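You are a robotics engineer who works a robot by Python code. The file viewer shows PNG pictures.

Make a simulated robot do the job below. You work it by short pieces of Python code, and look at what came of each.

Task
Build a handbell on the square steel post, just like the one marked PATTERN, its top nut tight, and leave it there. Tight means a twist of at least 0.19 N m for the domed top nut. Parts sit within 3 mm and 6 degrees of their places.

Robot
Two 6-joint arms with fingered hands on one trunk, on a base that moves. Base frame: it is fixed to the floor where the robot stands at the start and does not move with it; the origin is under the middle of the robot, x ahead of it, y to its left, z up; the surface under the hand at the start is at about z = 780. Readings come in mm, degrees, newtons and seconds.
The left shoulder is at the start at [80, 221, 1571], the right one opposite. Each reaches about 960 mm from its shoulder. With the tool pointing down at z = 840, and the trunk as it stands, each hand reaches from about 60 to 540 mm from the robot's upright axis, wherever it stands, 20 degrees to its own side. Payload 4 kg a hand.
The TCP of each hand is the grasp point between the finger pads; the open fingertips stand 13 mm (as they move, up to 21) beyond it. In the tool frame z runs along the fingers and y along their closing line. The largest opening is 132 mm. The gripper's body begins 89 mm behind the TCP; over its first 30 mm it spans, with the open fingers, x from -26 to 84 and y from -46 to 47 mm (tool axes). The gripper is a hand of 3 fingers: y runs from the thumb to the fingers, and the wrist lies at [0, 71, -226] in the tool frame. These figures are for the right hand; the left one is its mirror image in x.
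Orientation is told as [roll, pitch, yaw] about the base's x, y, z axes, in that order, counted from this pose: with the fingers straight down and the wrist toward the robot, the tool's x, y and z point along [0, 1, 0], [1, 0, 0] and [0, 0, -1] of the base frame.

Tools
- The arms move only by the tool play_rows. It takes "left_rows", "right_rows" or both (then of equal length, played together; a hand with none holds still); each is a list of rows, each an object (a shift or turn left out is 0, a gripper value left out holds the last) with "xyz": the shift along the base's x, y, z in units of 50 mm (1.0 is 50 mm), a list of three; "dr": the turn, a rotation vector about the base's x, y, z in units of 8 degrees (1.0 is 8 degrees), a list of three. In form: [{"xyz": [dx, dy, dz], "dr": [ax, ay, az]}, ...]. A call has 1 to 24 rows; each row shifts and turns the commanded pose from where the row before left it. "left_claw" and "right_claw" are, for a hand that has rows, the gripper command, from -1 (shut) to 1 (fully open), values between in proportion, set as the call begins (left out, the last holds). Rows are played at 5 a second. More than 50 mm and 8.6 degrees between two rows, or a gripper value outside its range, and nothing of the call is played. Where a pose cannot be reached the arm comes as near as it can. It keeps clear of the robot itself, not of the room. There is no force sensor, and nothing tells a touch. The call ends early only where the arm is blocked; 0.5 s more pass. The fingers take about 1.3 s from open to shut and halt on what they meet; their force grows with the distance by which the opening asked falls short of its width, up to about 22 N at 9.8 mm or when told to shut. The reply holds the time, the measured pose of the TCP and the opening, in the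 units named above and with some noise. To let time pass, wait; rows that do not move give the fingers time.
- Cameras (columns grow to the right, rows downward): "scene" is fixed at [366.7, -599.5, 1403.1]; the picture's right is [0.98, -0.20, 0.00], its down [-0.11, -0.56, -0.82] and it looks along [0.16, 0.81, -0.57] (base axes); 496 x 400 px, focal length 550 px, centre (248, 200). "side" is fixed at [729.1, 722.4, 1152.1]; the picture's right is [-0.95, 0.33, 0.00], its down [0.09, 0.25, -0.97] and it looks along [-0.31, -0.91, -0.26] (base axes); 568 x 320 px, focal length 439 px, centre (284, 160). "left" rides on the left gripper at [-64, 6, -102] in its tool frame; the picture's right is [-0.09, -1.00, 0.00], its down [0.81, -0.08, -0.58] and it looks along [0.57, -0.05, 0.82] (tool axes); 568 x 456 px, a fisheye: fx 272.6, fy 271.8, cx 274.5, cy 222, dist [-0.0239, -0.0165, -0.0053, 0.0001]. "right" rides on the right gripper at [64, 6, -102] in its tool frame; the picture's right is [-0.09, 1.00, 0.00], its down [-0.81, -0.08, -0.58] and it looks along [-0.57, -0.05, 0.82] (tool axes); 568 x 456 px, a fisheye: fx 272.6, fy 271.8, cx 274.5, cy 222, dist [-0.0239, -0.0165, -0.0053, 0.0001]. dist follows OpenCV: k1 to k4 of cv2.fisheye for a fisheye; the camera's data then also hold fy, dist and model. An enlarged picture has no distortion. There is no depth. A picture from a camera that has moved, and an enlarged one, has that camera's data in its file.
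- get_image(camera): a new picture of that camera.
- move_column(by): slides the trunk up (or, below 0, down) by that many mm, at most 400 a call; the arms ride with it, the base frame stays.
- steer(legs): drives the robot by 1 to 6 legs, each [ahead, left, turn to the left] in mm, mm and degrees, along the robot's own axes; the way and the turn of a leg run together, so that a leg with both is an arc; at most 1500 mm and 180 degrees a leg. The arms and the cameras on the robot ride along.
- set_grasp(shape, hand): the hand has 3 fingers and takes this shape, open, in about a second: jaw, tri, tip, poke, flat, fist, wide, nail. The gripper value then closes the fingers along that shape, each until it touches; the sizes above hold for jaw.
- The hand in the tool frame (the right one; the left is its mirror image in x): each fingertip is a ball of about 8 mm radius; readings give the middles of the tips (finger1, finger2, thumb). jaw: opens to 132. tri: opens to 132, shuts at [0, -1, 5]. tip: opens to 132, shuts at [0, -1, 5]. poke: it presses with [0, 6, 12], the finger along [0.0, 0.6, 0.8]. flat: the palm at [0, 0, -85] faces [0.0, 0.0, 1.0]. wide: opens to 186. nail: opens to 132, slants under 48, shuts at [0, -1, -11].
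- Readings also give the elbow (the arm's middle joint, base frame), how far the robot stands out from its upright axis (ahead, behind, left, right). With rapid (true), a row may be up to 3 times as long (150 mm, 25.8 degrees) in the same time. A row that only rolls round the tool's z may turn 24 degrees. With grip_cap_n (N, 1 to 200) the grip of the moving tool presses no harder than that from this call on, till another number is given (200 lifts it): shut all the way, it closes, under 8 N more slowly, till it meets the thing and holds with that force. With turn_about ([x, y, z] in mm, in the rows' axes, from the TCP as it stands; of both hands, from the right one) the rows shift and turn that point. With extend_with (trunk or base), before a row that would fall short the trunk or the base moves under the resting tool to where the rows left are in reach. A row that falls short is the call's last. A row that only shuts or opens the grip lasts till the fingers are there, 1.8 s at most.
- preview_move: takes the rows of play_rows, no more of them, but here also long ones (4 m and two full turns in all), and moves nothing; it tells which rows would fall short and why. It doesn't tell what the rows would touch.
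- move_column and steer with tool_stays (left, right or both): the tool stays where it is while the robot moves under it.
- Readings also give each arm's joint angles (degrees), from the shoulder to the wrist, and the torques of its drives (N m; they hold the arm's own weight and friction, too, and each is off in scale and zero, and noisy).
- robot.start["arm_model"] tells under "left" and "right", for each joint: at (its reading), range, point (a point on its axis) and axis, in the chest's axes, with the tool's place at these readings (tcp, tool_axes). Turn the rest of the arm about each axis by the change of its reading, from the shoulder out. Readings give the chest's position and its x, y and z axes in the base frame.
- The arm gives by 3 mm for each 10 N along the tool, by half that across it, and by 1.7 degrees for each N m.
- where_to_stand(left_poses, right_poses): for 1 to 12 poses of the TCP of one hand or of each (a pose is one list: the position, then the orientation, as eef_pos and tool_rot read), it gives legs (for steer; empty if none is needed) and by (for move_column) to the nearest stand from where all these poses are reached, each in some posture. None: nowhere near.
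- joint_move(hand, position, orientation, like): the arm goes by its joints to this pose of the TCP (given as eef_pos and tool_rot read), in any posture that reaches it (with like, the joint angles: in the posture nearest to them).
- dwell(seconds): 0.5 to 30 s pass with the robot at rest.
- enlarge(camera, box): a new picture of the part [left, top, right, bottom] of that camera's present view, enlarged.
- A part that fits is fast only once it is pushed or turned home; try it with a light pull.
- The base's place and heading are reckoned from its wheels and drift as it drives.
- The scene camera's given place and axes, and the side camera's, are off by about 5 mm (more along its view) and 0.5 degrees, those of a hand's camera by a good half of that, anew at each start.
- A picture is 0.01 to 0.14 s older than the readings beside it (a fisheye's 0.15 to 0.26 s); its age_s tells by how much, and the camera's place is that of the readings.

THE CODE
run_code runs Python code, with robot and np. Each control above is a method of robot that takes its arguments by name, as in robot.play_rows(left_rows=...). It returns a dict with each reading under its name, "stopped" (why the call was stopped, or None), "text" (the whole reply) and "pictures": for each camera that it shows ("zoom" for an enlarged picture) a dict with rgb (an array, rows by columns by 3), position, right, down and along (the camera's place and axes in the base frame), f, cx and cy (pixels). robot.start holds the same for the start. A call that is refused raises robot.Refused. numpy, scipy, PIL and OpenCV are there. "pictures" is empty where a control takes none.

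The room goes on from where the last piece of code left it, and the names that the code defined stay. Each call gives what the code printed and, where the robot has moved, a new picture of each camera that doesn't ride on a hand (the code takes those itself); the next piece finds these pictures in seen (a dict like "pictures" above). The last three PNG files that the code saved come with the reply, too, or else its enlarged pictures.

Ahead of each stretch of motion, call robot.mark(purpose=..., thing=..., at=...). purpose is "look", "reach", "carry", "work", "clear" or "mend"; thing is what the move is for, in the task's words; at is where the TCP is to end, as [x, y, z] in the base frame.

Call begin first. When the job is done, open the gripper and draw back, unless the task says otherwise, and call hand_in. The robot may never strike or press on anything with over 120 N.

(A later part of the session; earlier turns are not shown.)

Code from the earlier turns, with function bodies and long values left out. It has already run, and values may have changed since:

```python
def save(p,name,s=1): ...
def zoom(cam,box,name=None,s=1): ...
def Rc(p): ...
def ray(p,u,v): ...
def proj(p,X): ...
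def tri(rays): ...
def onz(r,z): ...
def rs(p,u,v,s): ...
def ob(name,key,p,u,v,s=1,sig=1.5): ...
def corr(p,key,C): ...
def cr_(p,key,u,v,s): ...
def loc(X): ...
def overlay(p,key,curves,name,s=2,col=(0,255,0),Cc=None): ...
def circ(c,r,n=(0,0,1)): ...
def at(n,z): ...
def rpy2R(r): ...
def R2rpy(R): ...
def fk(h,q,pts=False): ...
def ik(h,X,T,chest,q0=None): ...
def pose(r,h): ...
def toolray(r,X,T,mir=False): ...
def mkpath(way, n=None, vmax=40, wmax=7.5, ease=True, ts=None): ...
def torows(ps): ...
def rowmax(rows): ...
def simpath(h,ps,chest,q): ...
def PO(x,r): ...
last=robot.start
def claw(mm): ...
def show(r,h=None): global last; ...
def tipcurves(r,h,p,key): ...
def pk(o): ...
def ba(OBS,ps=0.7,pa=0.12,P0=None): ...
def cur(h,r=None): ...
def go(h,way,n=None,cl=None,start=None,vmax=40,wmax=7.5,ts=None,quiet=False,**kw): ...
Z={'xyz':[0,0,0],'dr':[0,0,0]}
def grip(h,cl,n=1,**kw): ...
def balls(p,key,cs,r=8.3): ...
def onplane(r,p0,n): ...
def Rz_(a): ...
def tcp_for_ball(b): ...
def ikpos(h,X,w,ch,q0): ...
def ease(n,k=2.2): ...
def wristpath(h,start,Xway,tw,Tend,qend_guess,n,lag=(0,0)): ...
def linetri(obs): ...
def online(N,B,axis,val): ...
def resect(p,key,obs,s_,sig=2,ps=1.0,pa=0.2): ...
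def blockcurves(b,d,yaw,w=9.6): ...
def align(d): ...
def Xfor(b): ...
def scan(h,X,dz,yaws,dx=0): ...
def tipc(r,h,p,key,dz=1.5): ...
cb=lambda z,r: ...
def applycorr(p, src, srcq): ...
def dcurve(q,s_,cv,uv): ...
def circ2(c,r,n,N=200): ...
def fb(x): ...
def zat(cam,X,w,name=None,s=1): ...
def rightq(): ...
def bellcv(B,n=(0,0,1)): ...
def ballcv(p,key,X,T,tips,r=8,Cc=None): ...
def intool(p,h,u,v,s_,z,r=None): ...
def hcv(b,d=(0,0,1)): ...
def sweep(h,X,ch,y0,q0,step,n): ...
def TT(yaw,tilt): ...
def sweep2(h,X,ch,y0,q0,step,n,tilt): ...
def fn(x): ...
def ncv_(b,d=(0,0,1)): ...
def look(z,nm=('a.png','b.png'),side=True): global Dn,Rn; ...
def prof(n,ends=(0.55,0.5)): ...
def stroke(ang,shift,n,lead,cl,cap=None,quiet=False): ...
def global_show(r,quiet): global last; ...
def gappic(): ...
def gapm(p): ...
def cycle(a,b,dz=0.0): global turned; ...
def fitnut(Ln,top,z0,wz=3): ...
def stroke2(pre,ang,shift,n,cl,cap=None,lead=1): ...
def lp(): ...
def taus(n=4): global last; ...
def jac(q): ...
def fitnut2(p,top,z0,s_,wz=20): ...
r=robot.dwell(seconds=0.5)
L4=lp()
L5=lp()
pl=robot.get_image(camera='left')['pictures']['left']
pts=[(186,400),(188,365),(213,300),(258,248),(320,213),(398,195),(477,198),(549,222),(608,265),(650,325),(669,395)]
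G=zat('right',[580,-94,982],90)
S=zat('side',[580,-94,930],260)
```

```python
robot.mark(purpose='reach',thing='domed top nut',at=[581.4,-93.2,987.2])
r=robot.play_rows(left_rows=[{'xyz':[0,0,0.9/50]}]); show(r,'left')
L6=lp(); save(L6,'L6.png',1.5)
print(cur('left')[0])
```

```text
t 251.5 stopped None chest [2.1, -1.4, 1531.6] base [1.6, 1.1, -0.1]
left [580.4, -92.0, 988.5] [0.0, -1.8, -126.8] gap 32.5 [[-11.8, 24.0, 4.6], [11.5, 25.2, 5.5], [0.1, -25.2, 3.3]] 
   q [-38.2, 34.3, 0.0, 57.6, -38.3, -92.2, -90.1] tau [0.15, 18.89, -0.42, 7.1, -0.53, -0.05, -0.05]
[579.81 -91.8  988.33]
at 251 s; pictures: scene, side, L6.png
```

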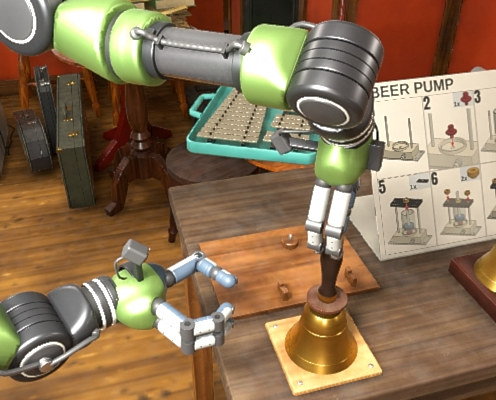

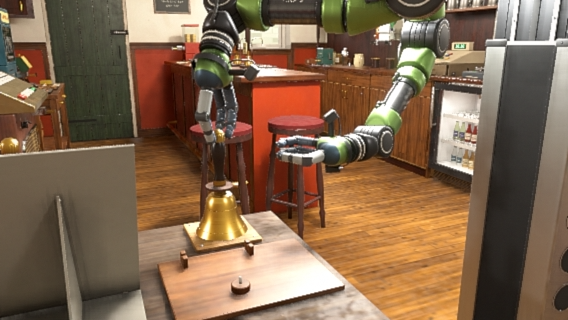

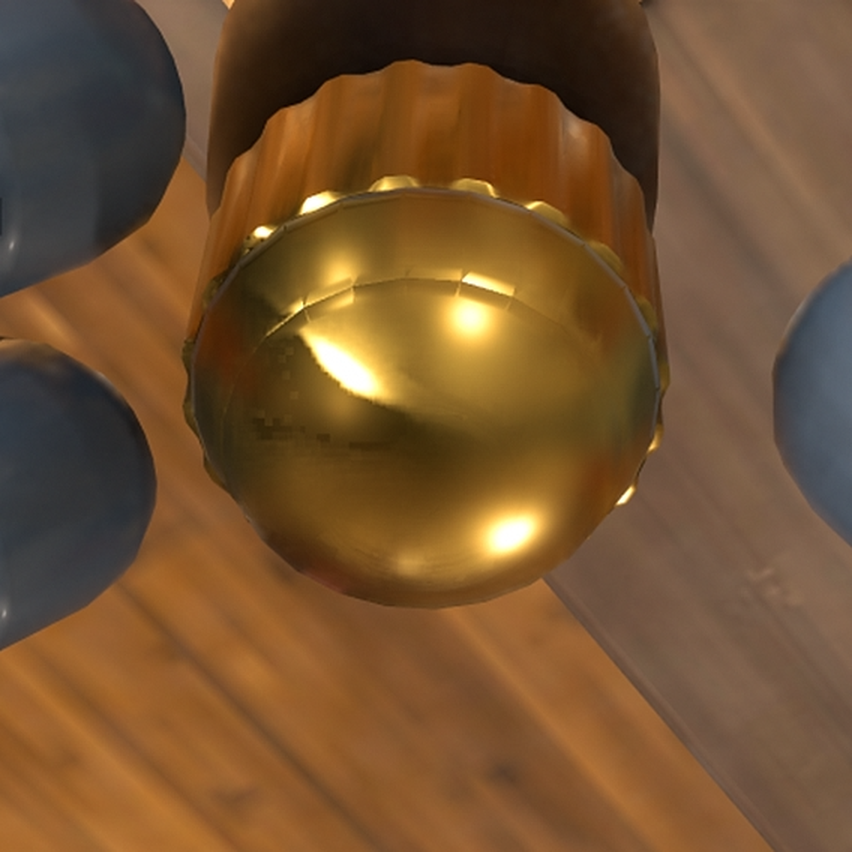

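```python
robot.mark(purpose='work',thing='domed top nut',at=[581.0,-93.0,987.3])
r=grip('left',-1,1,grip_cap_n=12)
L7=lp(); save(L7,'L7.png',1.5)
G=zat('right',[580,-94,982],70); save(G,'G.png',1.5)
```

```text
t 252.8 stopped None chest [2.3, -1.4, 1531.6] base [1.6, 1.1, -0.1]
left [580.3, -91.7, 988.0] [0.0, -1.8, -126.8] gap 16.9 [[-11.1, 16.6, 5.0], [12.1, 15.9, 4.1], [0.4, -15.7, 2.6]] 
   q [-38.2, 34.3, 0.0, 57.6, -38.3, -92.2, -90.1] tau [0.59, 20.15, -0.49, 7.78, -0.67, 0.13, 0.03]
at 253 s; pictures: scene, side, L7.png, G.png
```

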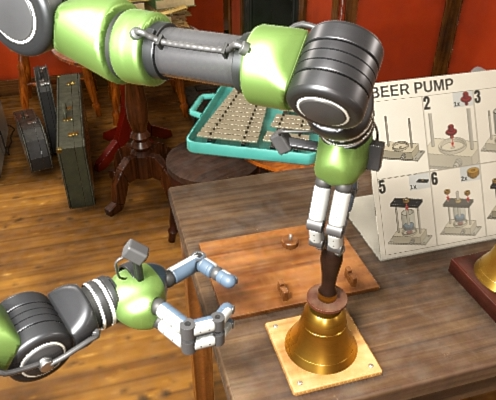

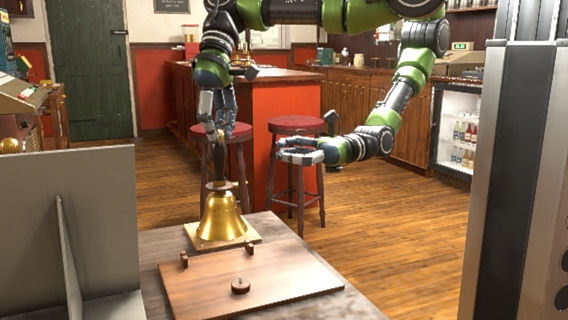

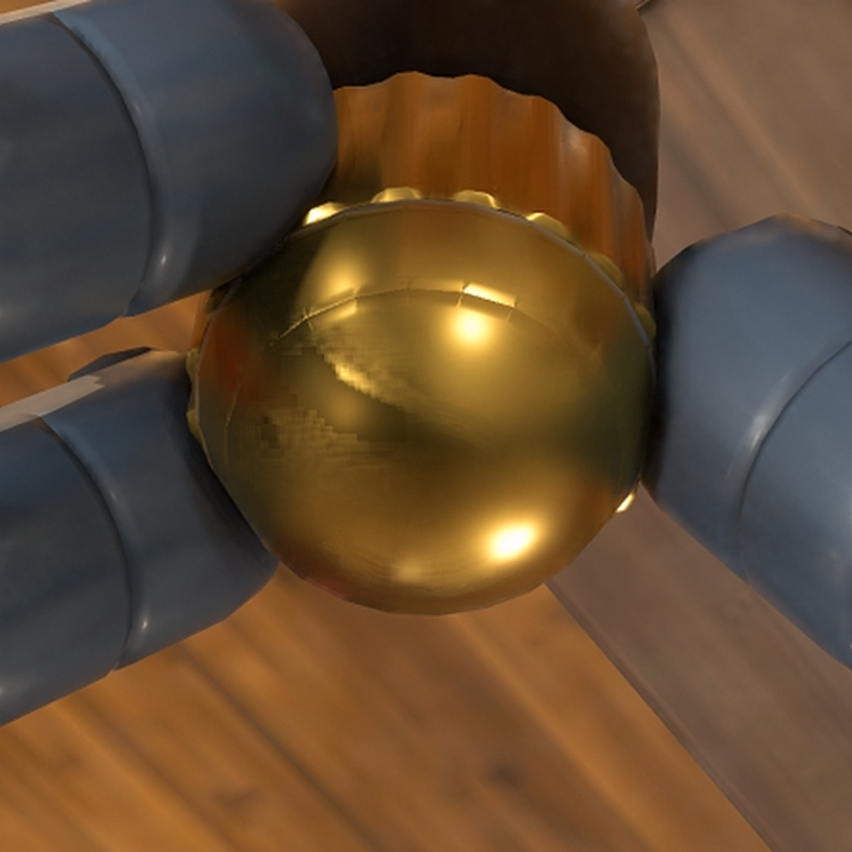

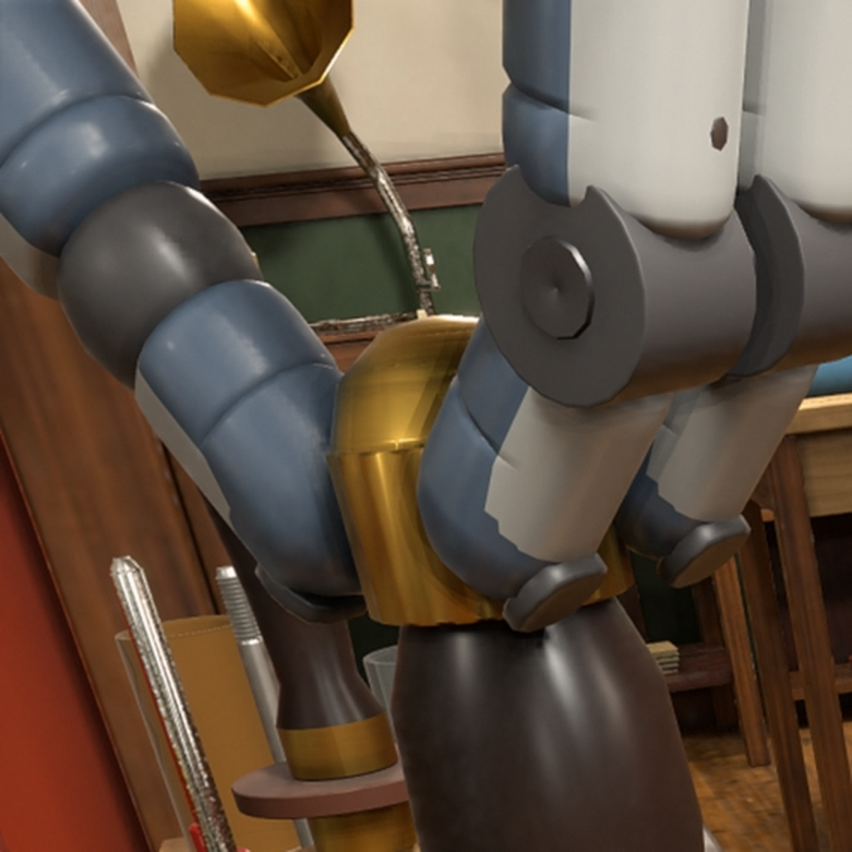

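```python
b0=taus(2)
NT=np.array([1.0,2.5,1.0])
robot.mark(purpose='work',thing='domed top nut',at=[581.0,-93.0,987.3])
r=stroke(-25,[-0.4,-0.3,-0.07],4,0,-1)
b1=taus(2)
print('Mz',((b1[6]-b0[6])-0.41*(b1[5]-b0[5]))/1.03)
show(last,'left')
L8=lp(); save(L8,'L8.png',1.5)
G=zat('right',[580,-94,982],70); save(G,'G.png',1.5)
```

```text
[[ 0.2  20.58 -0.49  8.05 -0.6   0.21 -0.06]
 [ 0.72 20.38 -0.37  7.49 -0.59  0.23 -0.01]]
mean [ 0.46 20.48 -0.43  7.77 -0.6   0.22 -0.03]
t 255.2 None [582.5, -92.6, 988.8] [-0.1, -1.6, -151.8] gap 16.5 q [66.0, -35.3, -79.6, -112.3] tau [1.6, 18.08, -0.95, 7.39, -0.59, 0.26, -0.09]
[[ 0.43 18.85 -0.32  6.79 -0.59  0.09 -0.06]
 [ 0.54 17.6  -0.71  7.82 -0.51  0.05  0.01]]
mean [ 0.48 18.23 -0.52  7.3  -0.55  0.07 -0.02]
Mz 0.06941747572815533
t 256.2 stopped None chest [2.1, -1.4, 1531.6] base [1.6, 1.1, -0.1]
left [582.5, -92.5, 988.9] [-0.1, -1.6, -151.8] gap 16.0 [[-11.1, 16.6, 5.0], [11.4, 12.4, 4.8], [0.7, -15.0, 2.4]] 
   q [-37.7, 29.3, 0.0, 66.0, -35.3, -79.7, -112.3] tau [0.54, 17.6, -0.71, 7.82, -0.51, 0.05, 0.01]
at 256 s; pictures: scene, side, L8.png, G.png
```

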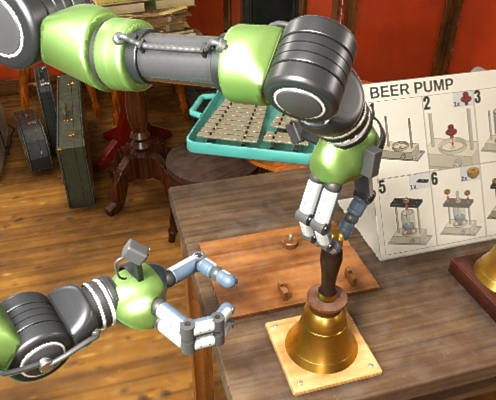

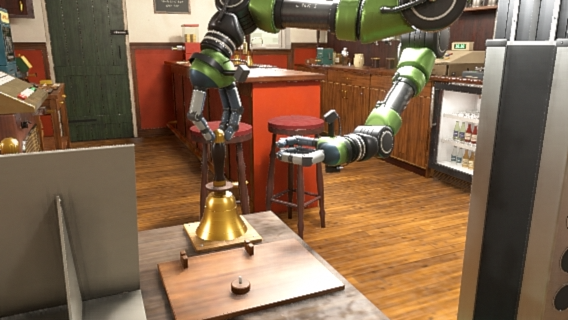

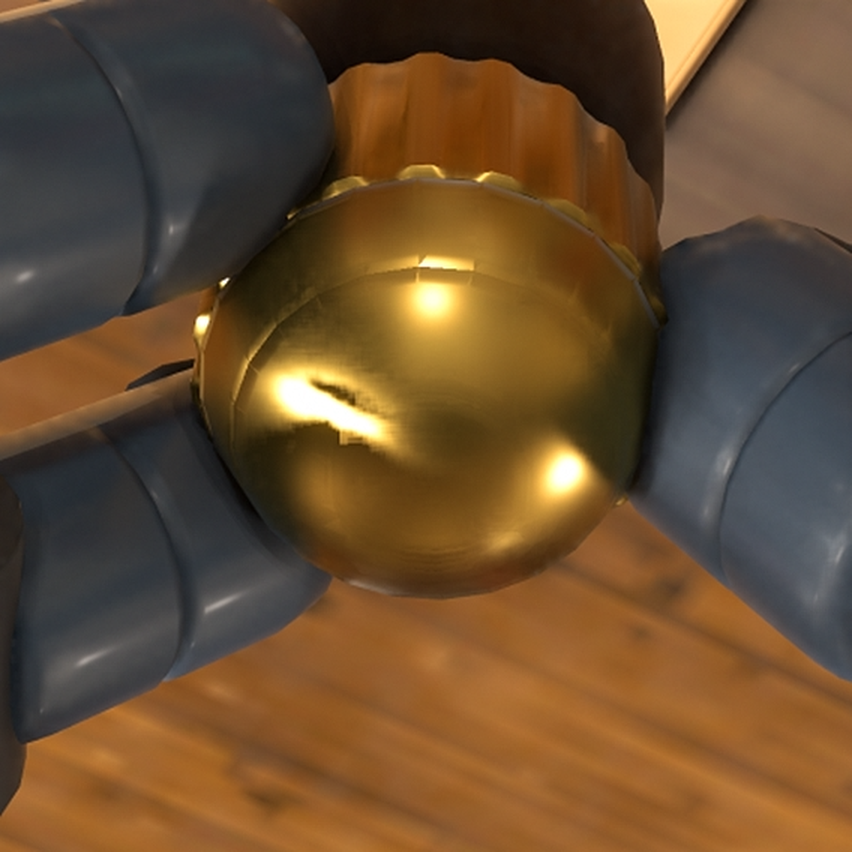

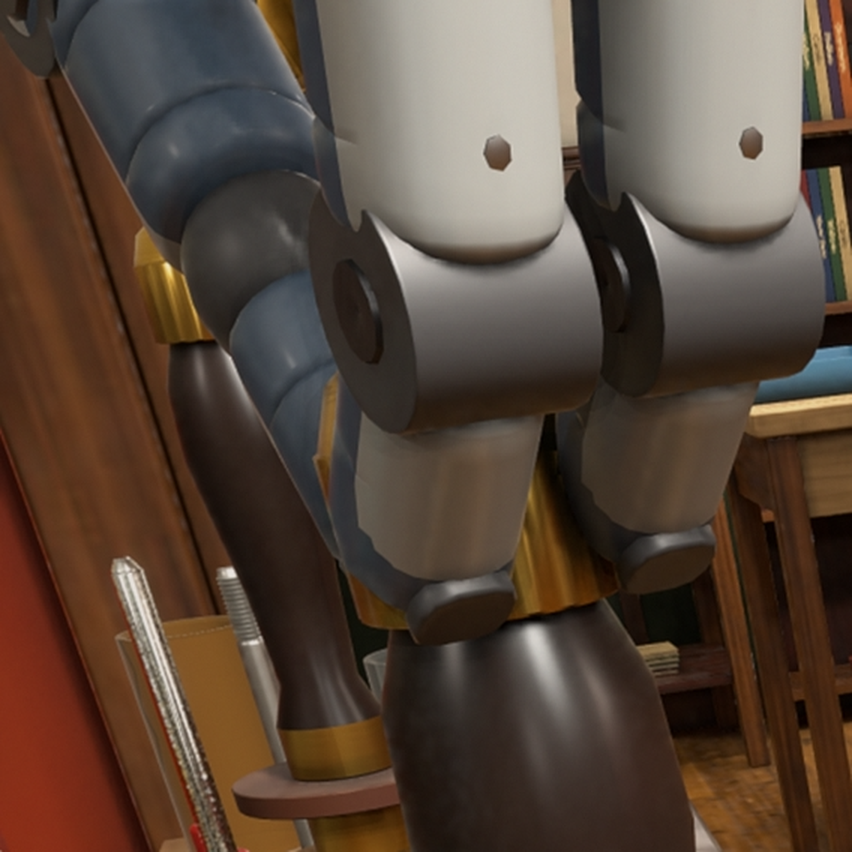

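```python
robot.mark(purpose='work',thing='domed top nut',at=[581.0,-93.0,987.3])
r=grip('left',claw(32),1)
L9=lp(); save(L9,'L9.png',1.5)
G=zat('right',[580,-94,982],70); save(G,'G.png',1.5)
print(cur('left')[0])
```

```text
t 257.4 stopped None chest [2.0, -1.3, 1531.6] base [1.6, 1.1, -0.1]
left [582.4, -92.2, 989.0] [-0.1, -1.6, -151.8] gap 31.8 [[-11.7, 24.0, 5.6], [11.6, 24.3, 4.4], [-0.2, -23.3, 4.2]] 
   q [-37.7, 29.2, 0.0, 66.1, -35.3, -79.7, -112.4] tau [0.45, 18.15, 0.01, 7.12, -0.52, 0.21, -0.08]
[582.22 -91.98 987.98]
at 257 s; pictures: scene, side, L9.png, G.png
```

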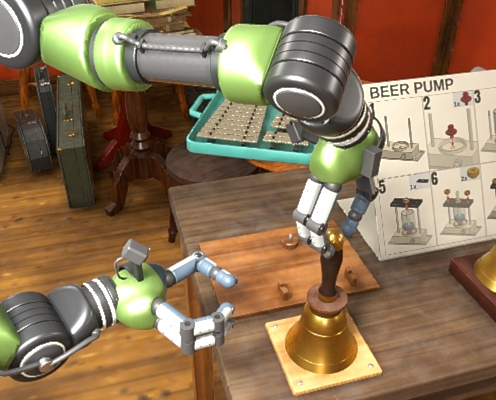

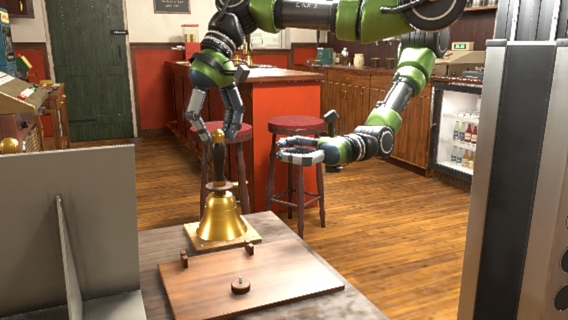

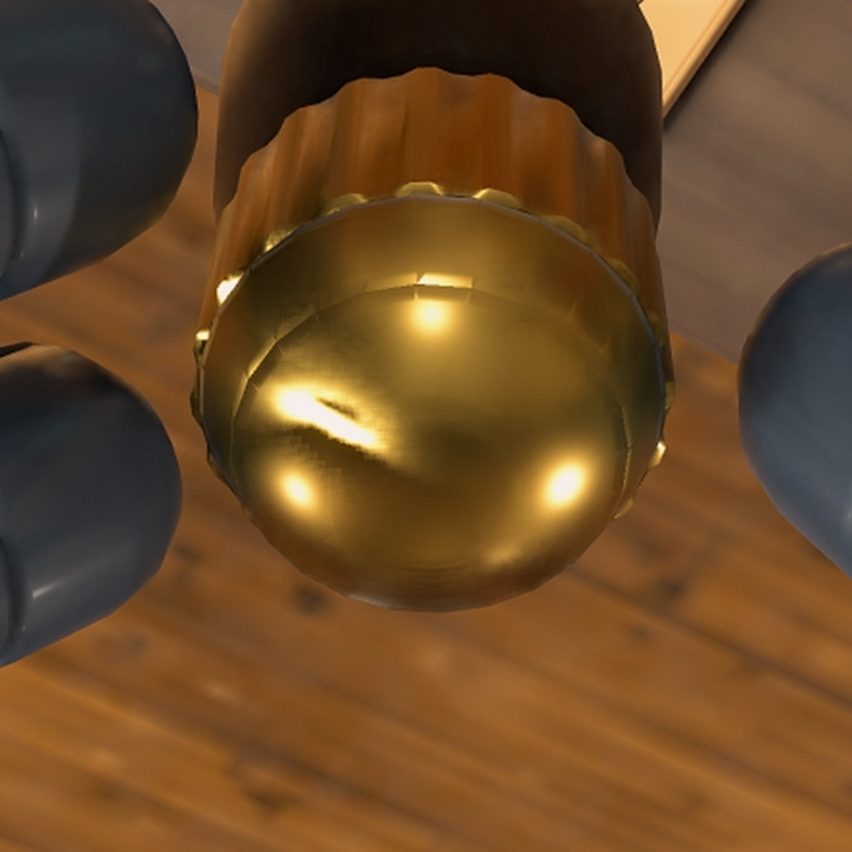

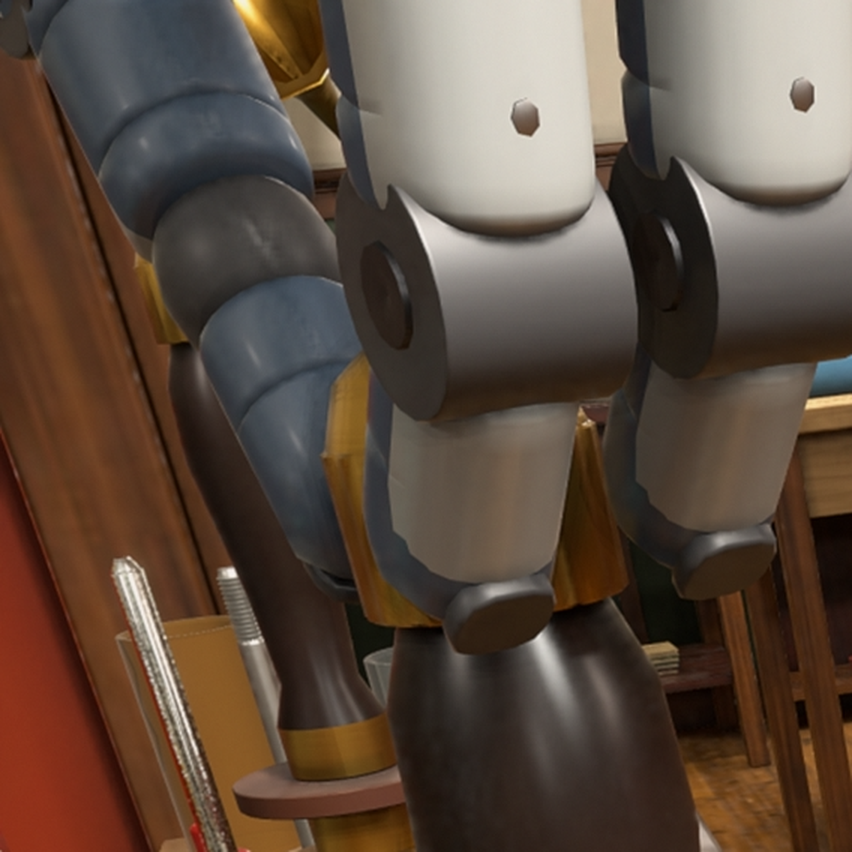

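```python
robot.mark(purpose='work',thing='domed top nut',at=[582.0,-92.2,988.0])
r=grip('left',claw(7.5),1,grip_cap_n=200)
L10=lp(); save(L10,'L10.png',1.5)
G=zat('right',[580,-94,982],70); save(G,'G.png',1.5)
```

```text
t 258.5 stopped None chest [2.4, -1.4, 1531.6] base [1.6, 1.1, -0.1]
left [582.4, -92.4, 988.3] [-0.1, -1.7, -151.8] gap 17.5 [[-12.6, 13.7, 4.1], [12.0, 14.4, 4.9], [-0.1, -12.4, 1.6]] 
   q [-37.7, 29.2, 0.0, 66.0, -35.2, -79.6, -112.4] tau [0.33, 19.29, -0.31, 7.2, -0.56, 0.22, -0.09]
at 259 s; pictures: scene, side, L10.png, G.png
```

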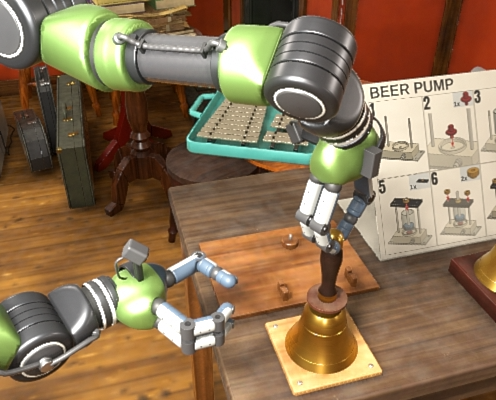

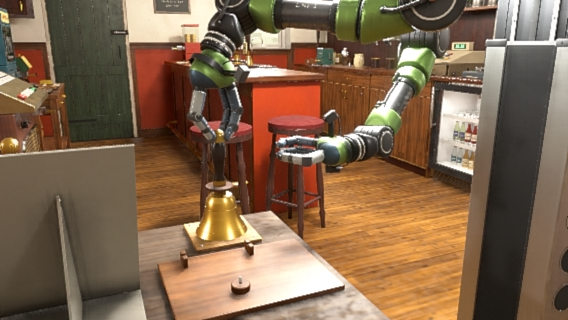

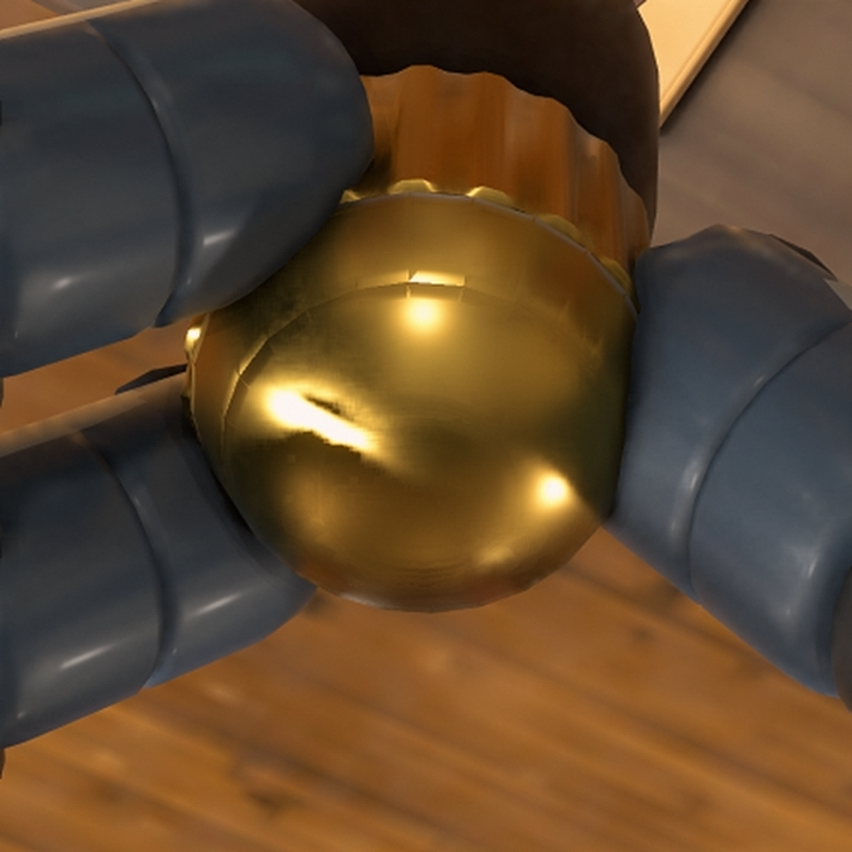

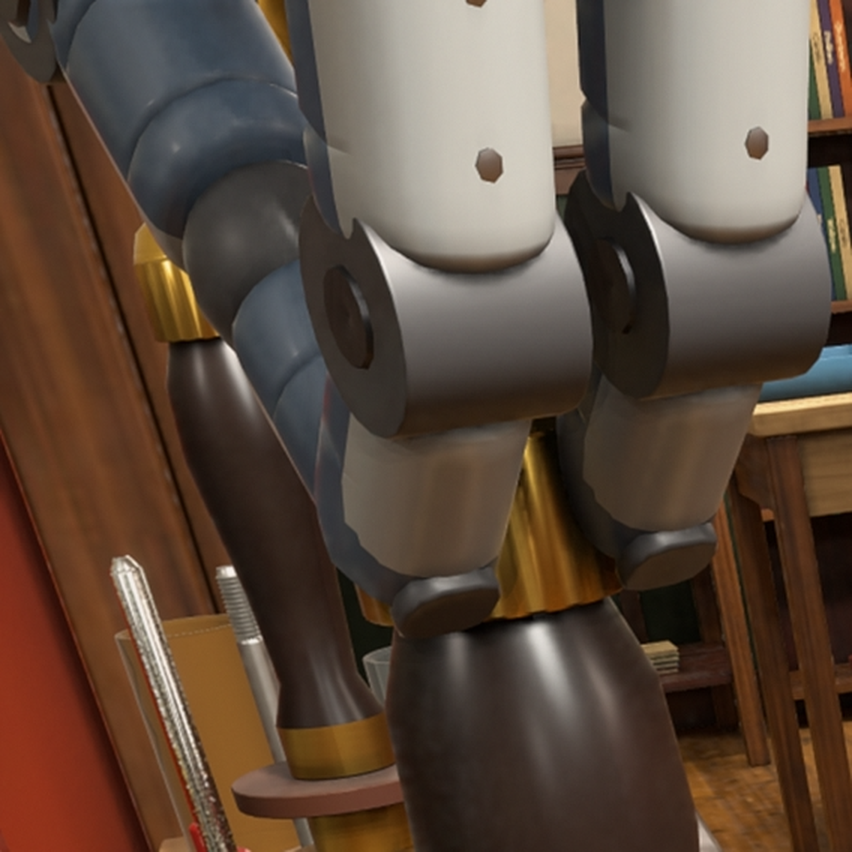

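```python
robot.mark(purpose='work',thing='domed top nut',at=[582.0,-92.2,988.0])
NT=np.array([1.0,2.5,1.0])
r=stroke(-20,[-0.3,-0.3,0],2,0,claw(7.5))
show(r,'left')
L11=lp(); save(L11,'L11.png',1.5)
G=zat('right',[580,-94,982],70); save(G,'G.png',1.5)
```

```text
t 260.3 None [582.2, -93.7, 985.9] [-0.1, -2.0, -171.8] gap 17.3 q [71.1, -27.6, -70.2, -132.2] tau [-0.06, 20.08, -0.15, 8.27, -0.64, 0.67, -0.14]
t 260.3 stopped None chest [2.4, -1.4, 1531.6] base [1.6, 1.1, -0.1]
left [582.2, -93.7, 985.9] [-0.1, -2.0, -171.8] gap 17.3 [[-12.6, 13.7, 4.1], [12.0, 14.4, 4.9], [-0.1, -12.4, 1.6]] 
   q [-36.4, 26.1, 0.0, 71.1, -27.6, -70.2, -132.2] tau [-0.06, 20.08, -0.15, 8.27, -0.64, 0.67, -0.14]
at 260 s; pictures: scene, side, L11.png, G.png
```

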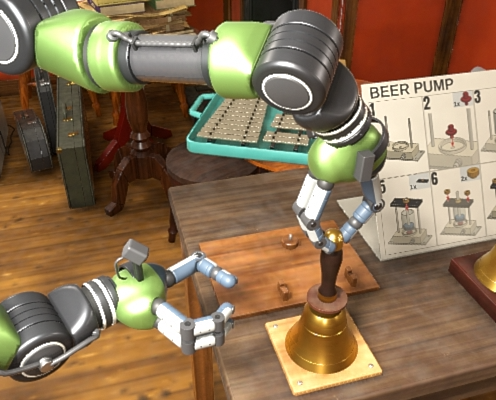

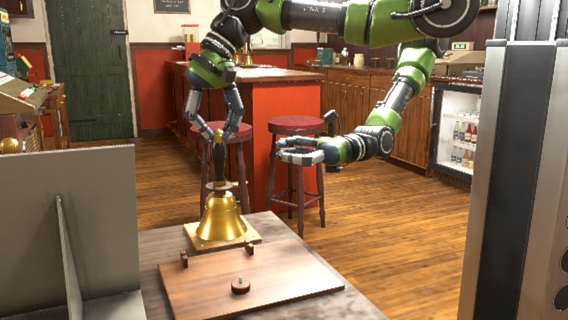

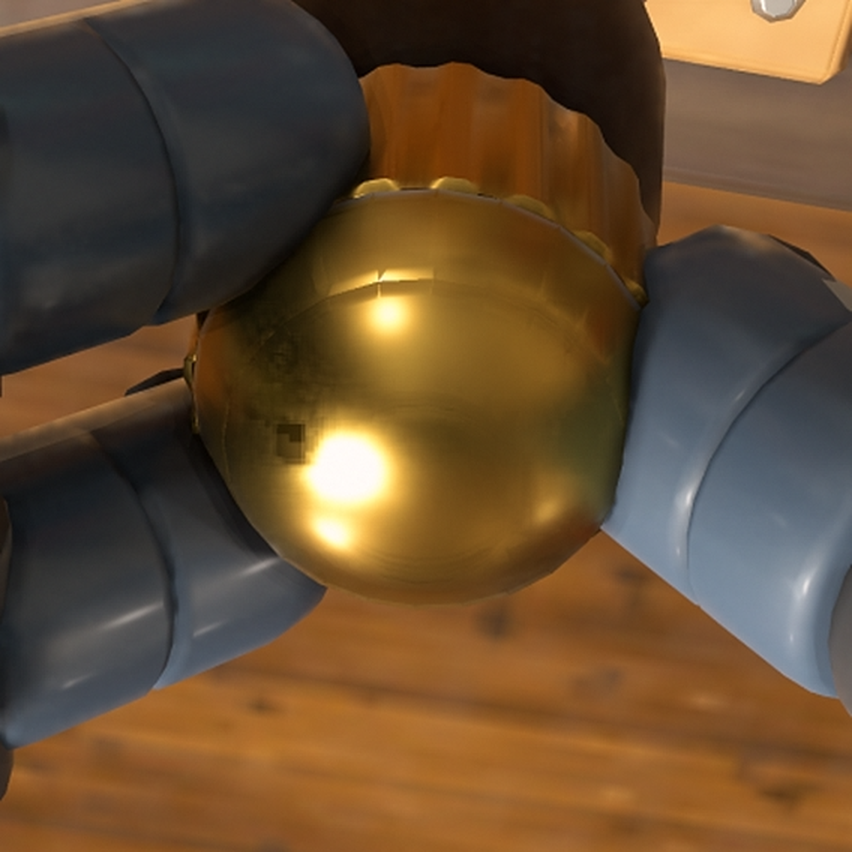

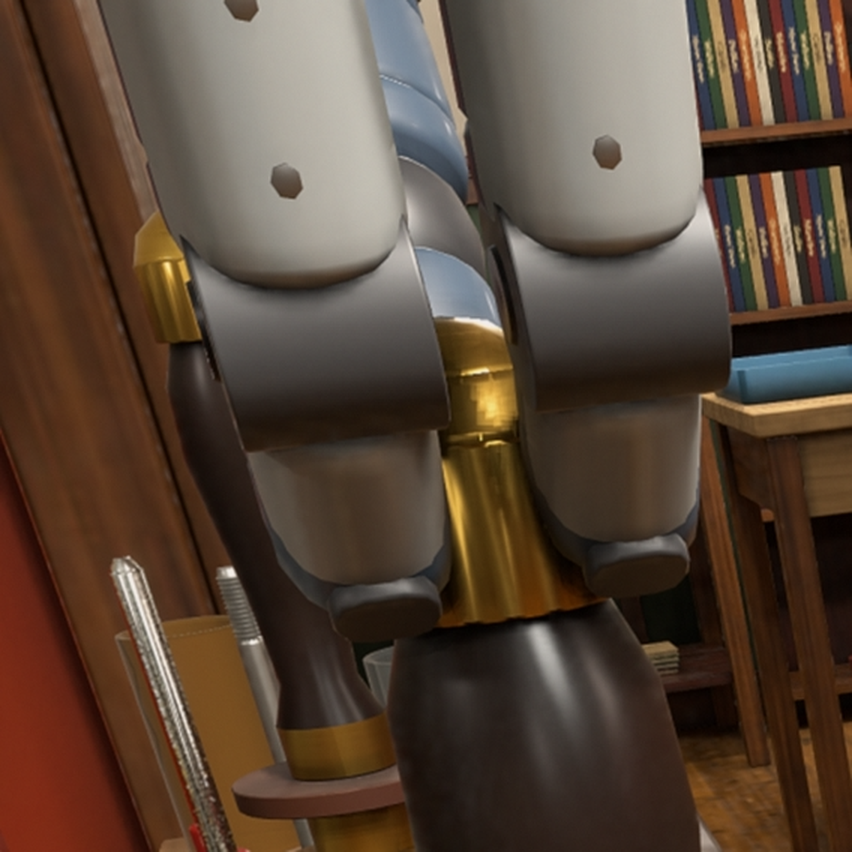

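```python
robot.mark(purpose='work',thing='domed top nut',at=[582.0,-93.0,987.0])
r=stroke(-20,[-0.3,0.0,0.3],2,0,claw(7.5))
show(r,'left'); tq1=np.array(r['left_joint torques'])
L12=lp(); save(L12,'L12.png',1.5)
G=zat('right',[580,-94,982],70); save(G,'G.png',1.5)
print(np.round(jac(r['left_joint angles']),3))
```

```text
t 261.3 None [581.6, -94.6, 988.2] [0.0, -1.8, 168.7] gap 17.2 q [74.1, -16.1, -63.4, -153.9] tau [0.9, 18.43, 0.04, 9.38, -0.25, 0.92, -0.28]
t 261.3 stopped None chest [2.3, -1.2, 1531.6] base [1.6, 1.1, -0.1]
left [581.6, -94.6, 988.2] [0.0, -1.8, 168.7] gap 17.2 [[-12.8, 15.7, 4.7], [12.0, 14.4, 4.9], [-0.1, -12.4, 1.6]] 
   q [-34.7, 24.2, 0.0, 74.1, -16.1, -63.4, -153.9] tau [0.9, 18.43, 0.04, 9.38, -0.25, 0.92, -0.28]
[[ 0.32  0.5   0.   -0.   -0.    1.  ]
 [ 0.44 -0.31  0.59 -0.57 -0.82 -0.  ]
 [ 0.18 -0.12  0.4  -0.57 -0.82 -0.  ]
 [-0.13 -0.19 -0.03 -0.81  0.56 -0.15]
 [ 0.18 -0.13  0.06 -0.51 -0.81 -0.28]
 [-0.02 -0.09 -0.   -0.61  0.12  0.78]]
at 261 s; pictures: scene, side, L12.png, G.png
```

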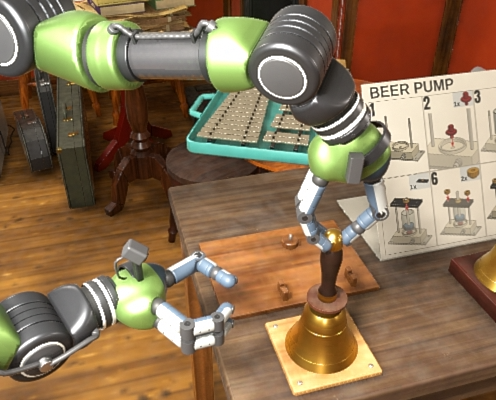

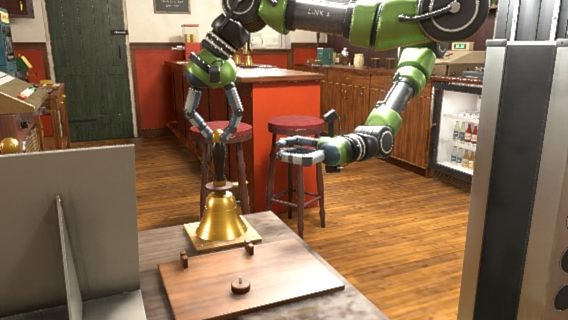

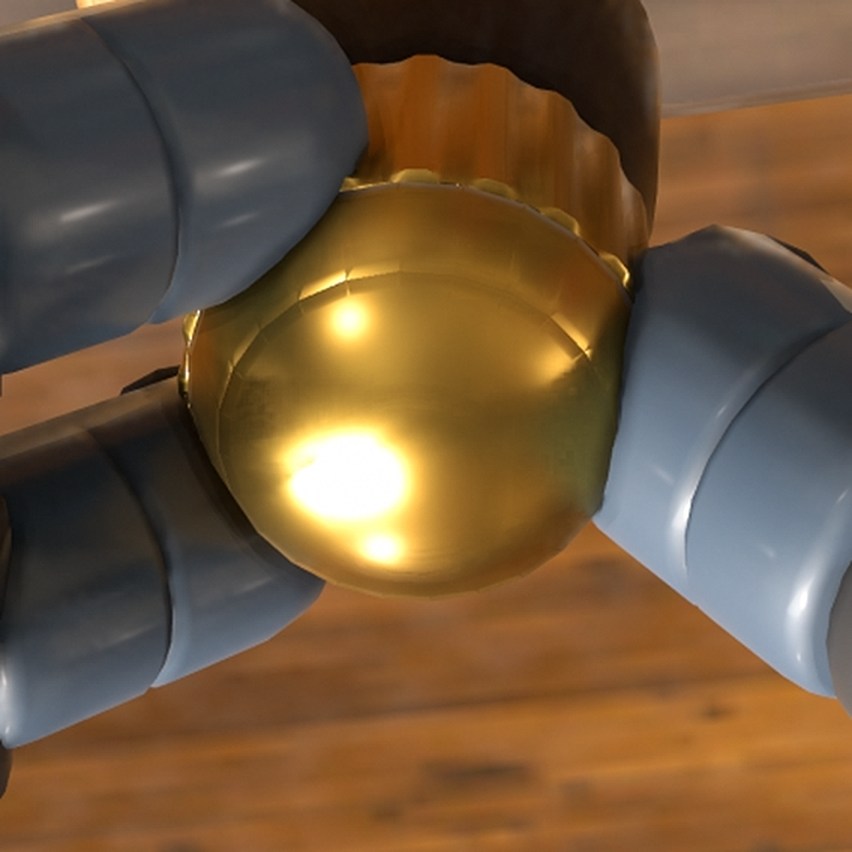

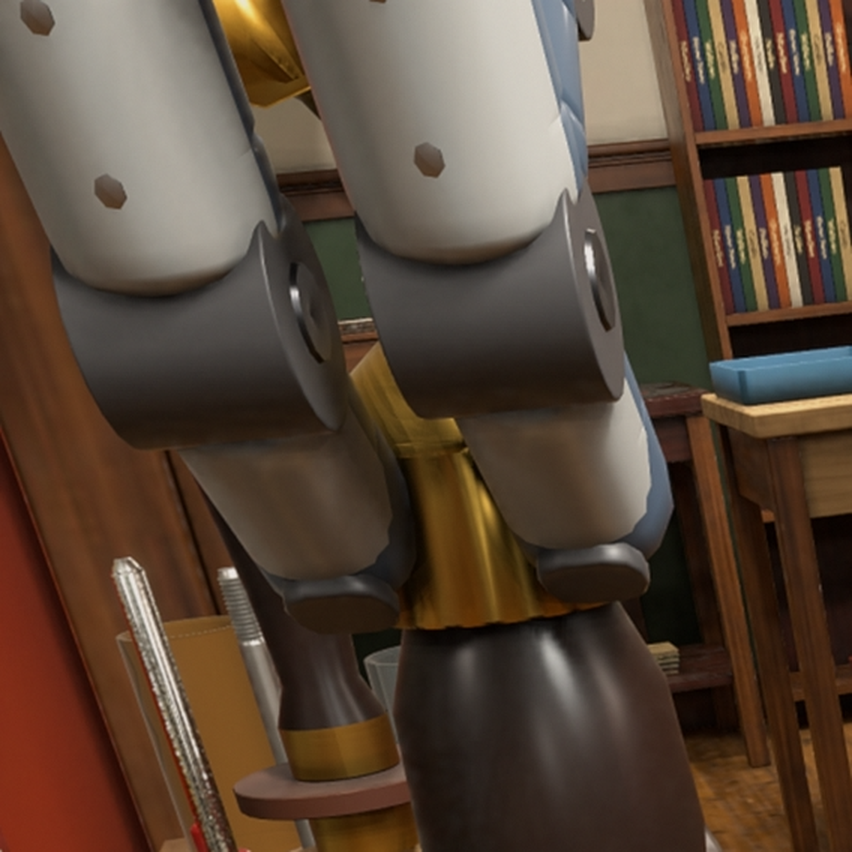

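```python
tq2=taus(2); show(last,'left')
L13=lp(); save(L13,'L13.png',1.5)
print([ (j['range'] if isinstance(j,dict) and 'range' in j else None) for j in robot.start['arm_model']['left'].get('joints',[])] if isinstance(robot.start['arm_model']['left'],dict) else robot.start['arm_model']['left'])
```

```text
[[-0.37 19.73 -0.2   8.92 -0.35  0.82 -0.25]
 [ 0.1  18.91 -0.78  8.81 -0.44  0.87 -0.22]]
mean [-0.14 19.32 -0.49  8.86 -0.4   0.84 -0.24]
t 262.3 stopped None chest [2.4, -1.2, 1531.6] base [1.6, 1.1, -0.1]
left [581.8, -94.5, 988.2] [-0.1, -1.9, 168.8] gap 17.2 [[-12.3, 14.7, 4.6], [12.0, 14.4, 4.9], [-0.1, -12.4, 1.6]] 
   q [-34.7, 24.2, 0.0, 74.1, -16.0, -63.4, -153.9] tau [0.1, 18.91, -0.78, 8.81, -0.44, 0.87, -0.22]
[]
at 262 s; pictures: scene, side, L13.png
```

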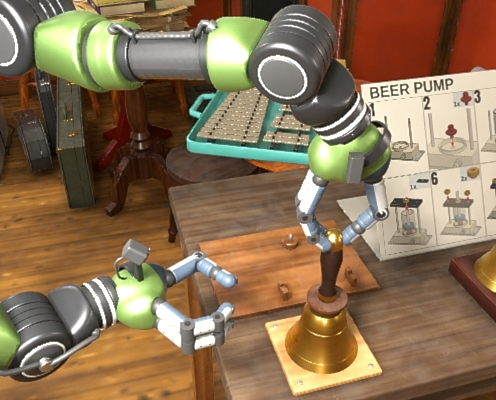

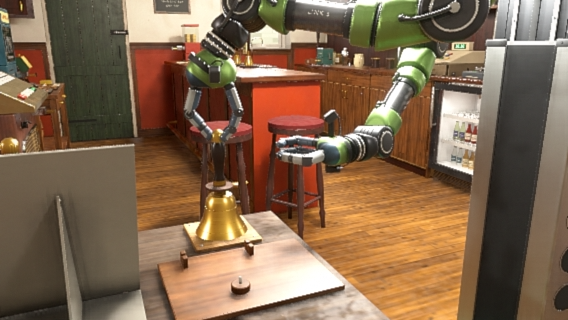

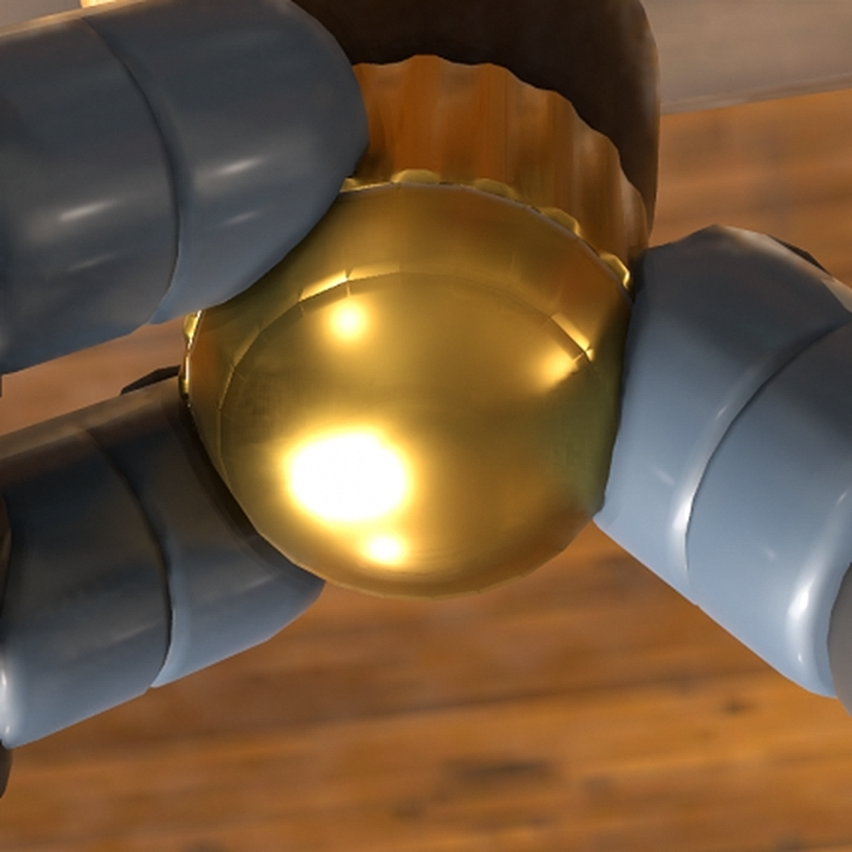

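```python
am=robot.start['arm_model']['left']
print(type(am), am.keys() if isinstance(am,dict) else len(am))
print({k:v for k,v in am.items()} if isinstance(am,dict) else am)
X,T=pose(last,'left'); ta=[float(v) for v in T@NT]
for a in (-10,-12,-15):
    rows=[{'xyz':[0,0,0],'dr':[0,0,float(a*w/8)]} for w in prof(3)]
    pv=robot.preview_move(left_rows=rows,turn_about=ta); print(a,pv['text'][:300])
```

```text
<class 'dict'> dict_keys(['at', 'range', 'point', 'axis', 'slides', 'tcp', 'tool_axes'])
{'at': [0.0, 36.52, 0.0, 59.13, 0.0, -106.83, 0.0], 'range': [[-107.0, 107.0], [-66.0, 124.0], [0.0, 0.0], [14.0, 147.0], [-164.0, 164.0], [-115.0, 115.0], [-172.0, 172.0]], 'point': [[73.4, 220.5, 104.1], [73.9, 220.5, 0.5], [141.1, 220.5, -89.7], [328.6, 220.5, -277.3], [441.3, 220.5, -303.9], [672.7, 220.5, -280.1], [659.4, 220.6, -348.8]], 'axis': [[-0.0039, -0.0002, 1.0], [0.0, -1.0, -0.0002], [0.0, 0.0, 0.0], [0.0, -1.0, -0.0002], [-0.9948, 0.0, -0.1023], [0.0, -1.0, -0.0003], [0.1902, -0.0003, 0.9818]], 'slides': [False, False, False, False, False, False, False], 'tcp': [720.4, 220.6, -511.7], 'tool_axes': [[0.0001, 1.0, 0.0003], [0.8743, -0.0002, 0.4854], [0.4854, 0.0002, -0.8743]]}
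-10 every row is in reach
left fingertips at the last pose, as now bent (base frame): [[574.0, -79.0, 984.0], [565.0, -101.0, 985.0], [594.0, -100.0, 986.0]]
-12 every row is in reach
left fingertips at the last pose, as now bent (base frame): [[574.0, -79.0, 984.0], [564.0, -101.0, 985.0], [594.0, -101.0, 986.0]]
-15 every row is in reach
left fingertips at the last pose, as now bent (base frame): [[575.0, -79.0, 984.0], [564.0, -100.0, 985.0], [594.0, -102.0, 986.0]]
at 262 s; pictures: scene, side
```

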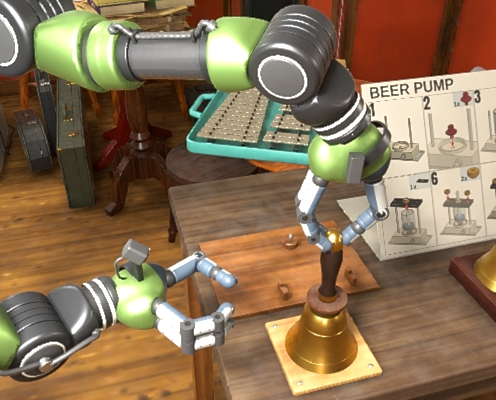

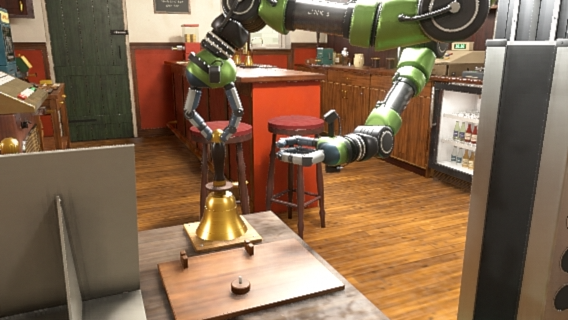

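```python
robot.mark(purpose='work',thing='domed top nut',at=[581.8,-94.8,988.0])
r=stroke(-11,[-0.1,0.0,0.0],4,0,claw(7.5))
tq3=taus(2); show(last,'left')
L14=lp(); save(L14,'L14.png',1.5)
G=zat('right',[580,-94,982],70); save(G,'G.png',1.5)
```

```text
t 263.6 None [582.9, -96.5, 988.3] [0.1, -2.0, 157.4] gap 16.8 q [74.9, -7.6, -61.3, -167.8] tau [1.26, 19.69, -0.96, 9.75, -0.29, 0.95, -0.19]
[[ 1.2  19.01 -0.28  9.4  -0.4   0.99 -0.22]
 [ 0.68 19.06  0.39  8.5  -0.38  0.92 -0.2 ]]
mean [ 0.94 19.04  0.05  8.95 -0.39  0.96 -0.21]
t 264.6 stopped None chest [2.3, -1.3, 1531.6] base [1.6, 1.1, -0.1]
left [583.0, -96.4, 988.3] [0.1, -2.0, 157.4] gap 16.6 [[-12.2, 14.3, 4.7], [11.9, 12.3, 4.2], [-0.1, -12.4, 1.6]] 
   q [-33.4, 23.8, 0.0, 74.9, -7.6, -61.3, -167.8] tau [0.68, 19.06, 0.39, 8.5, -0.38, 0.92, -0.2]
at 265 s; pictures: scene, side, L14.png, G.png
```

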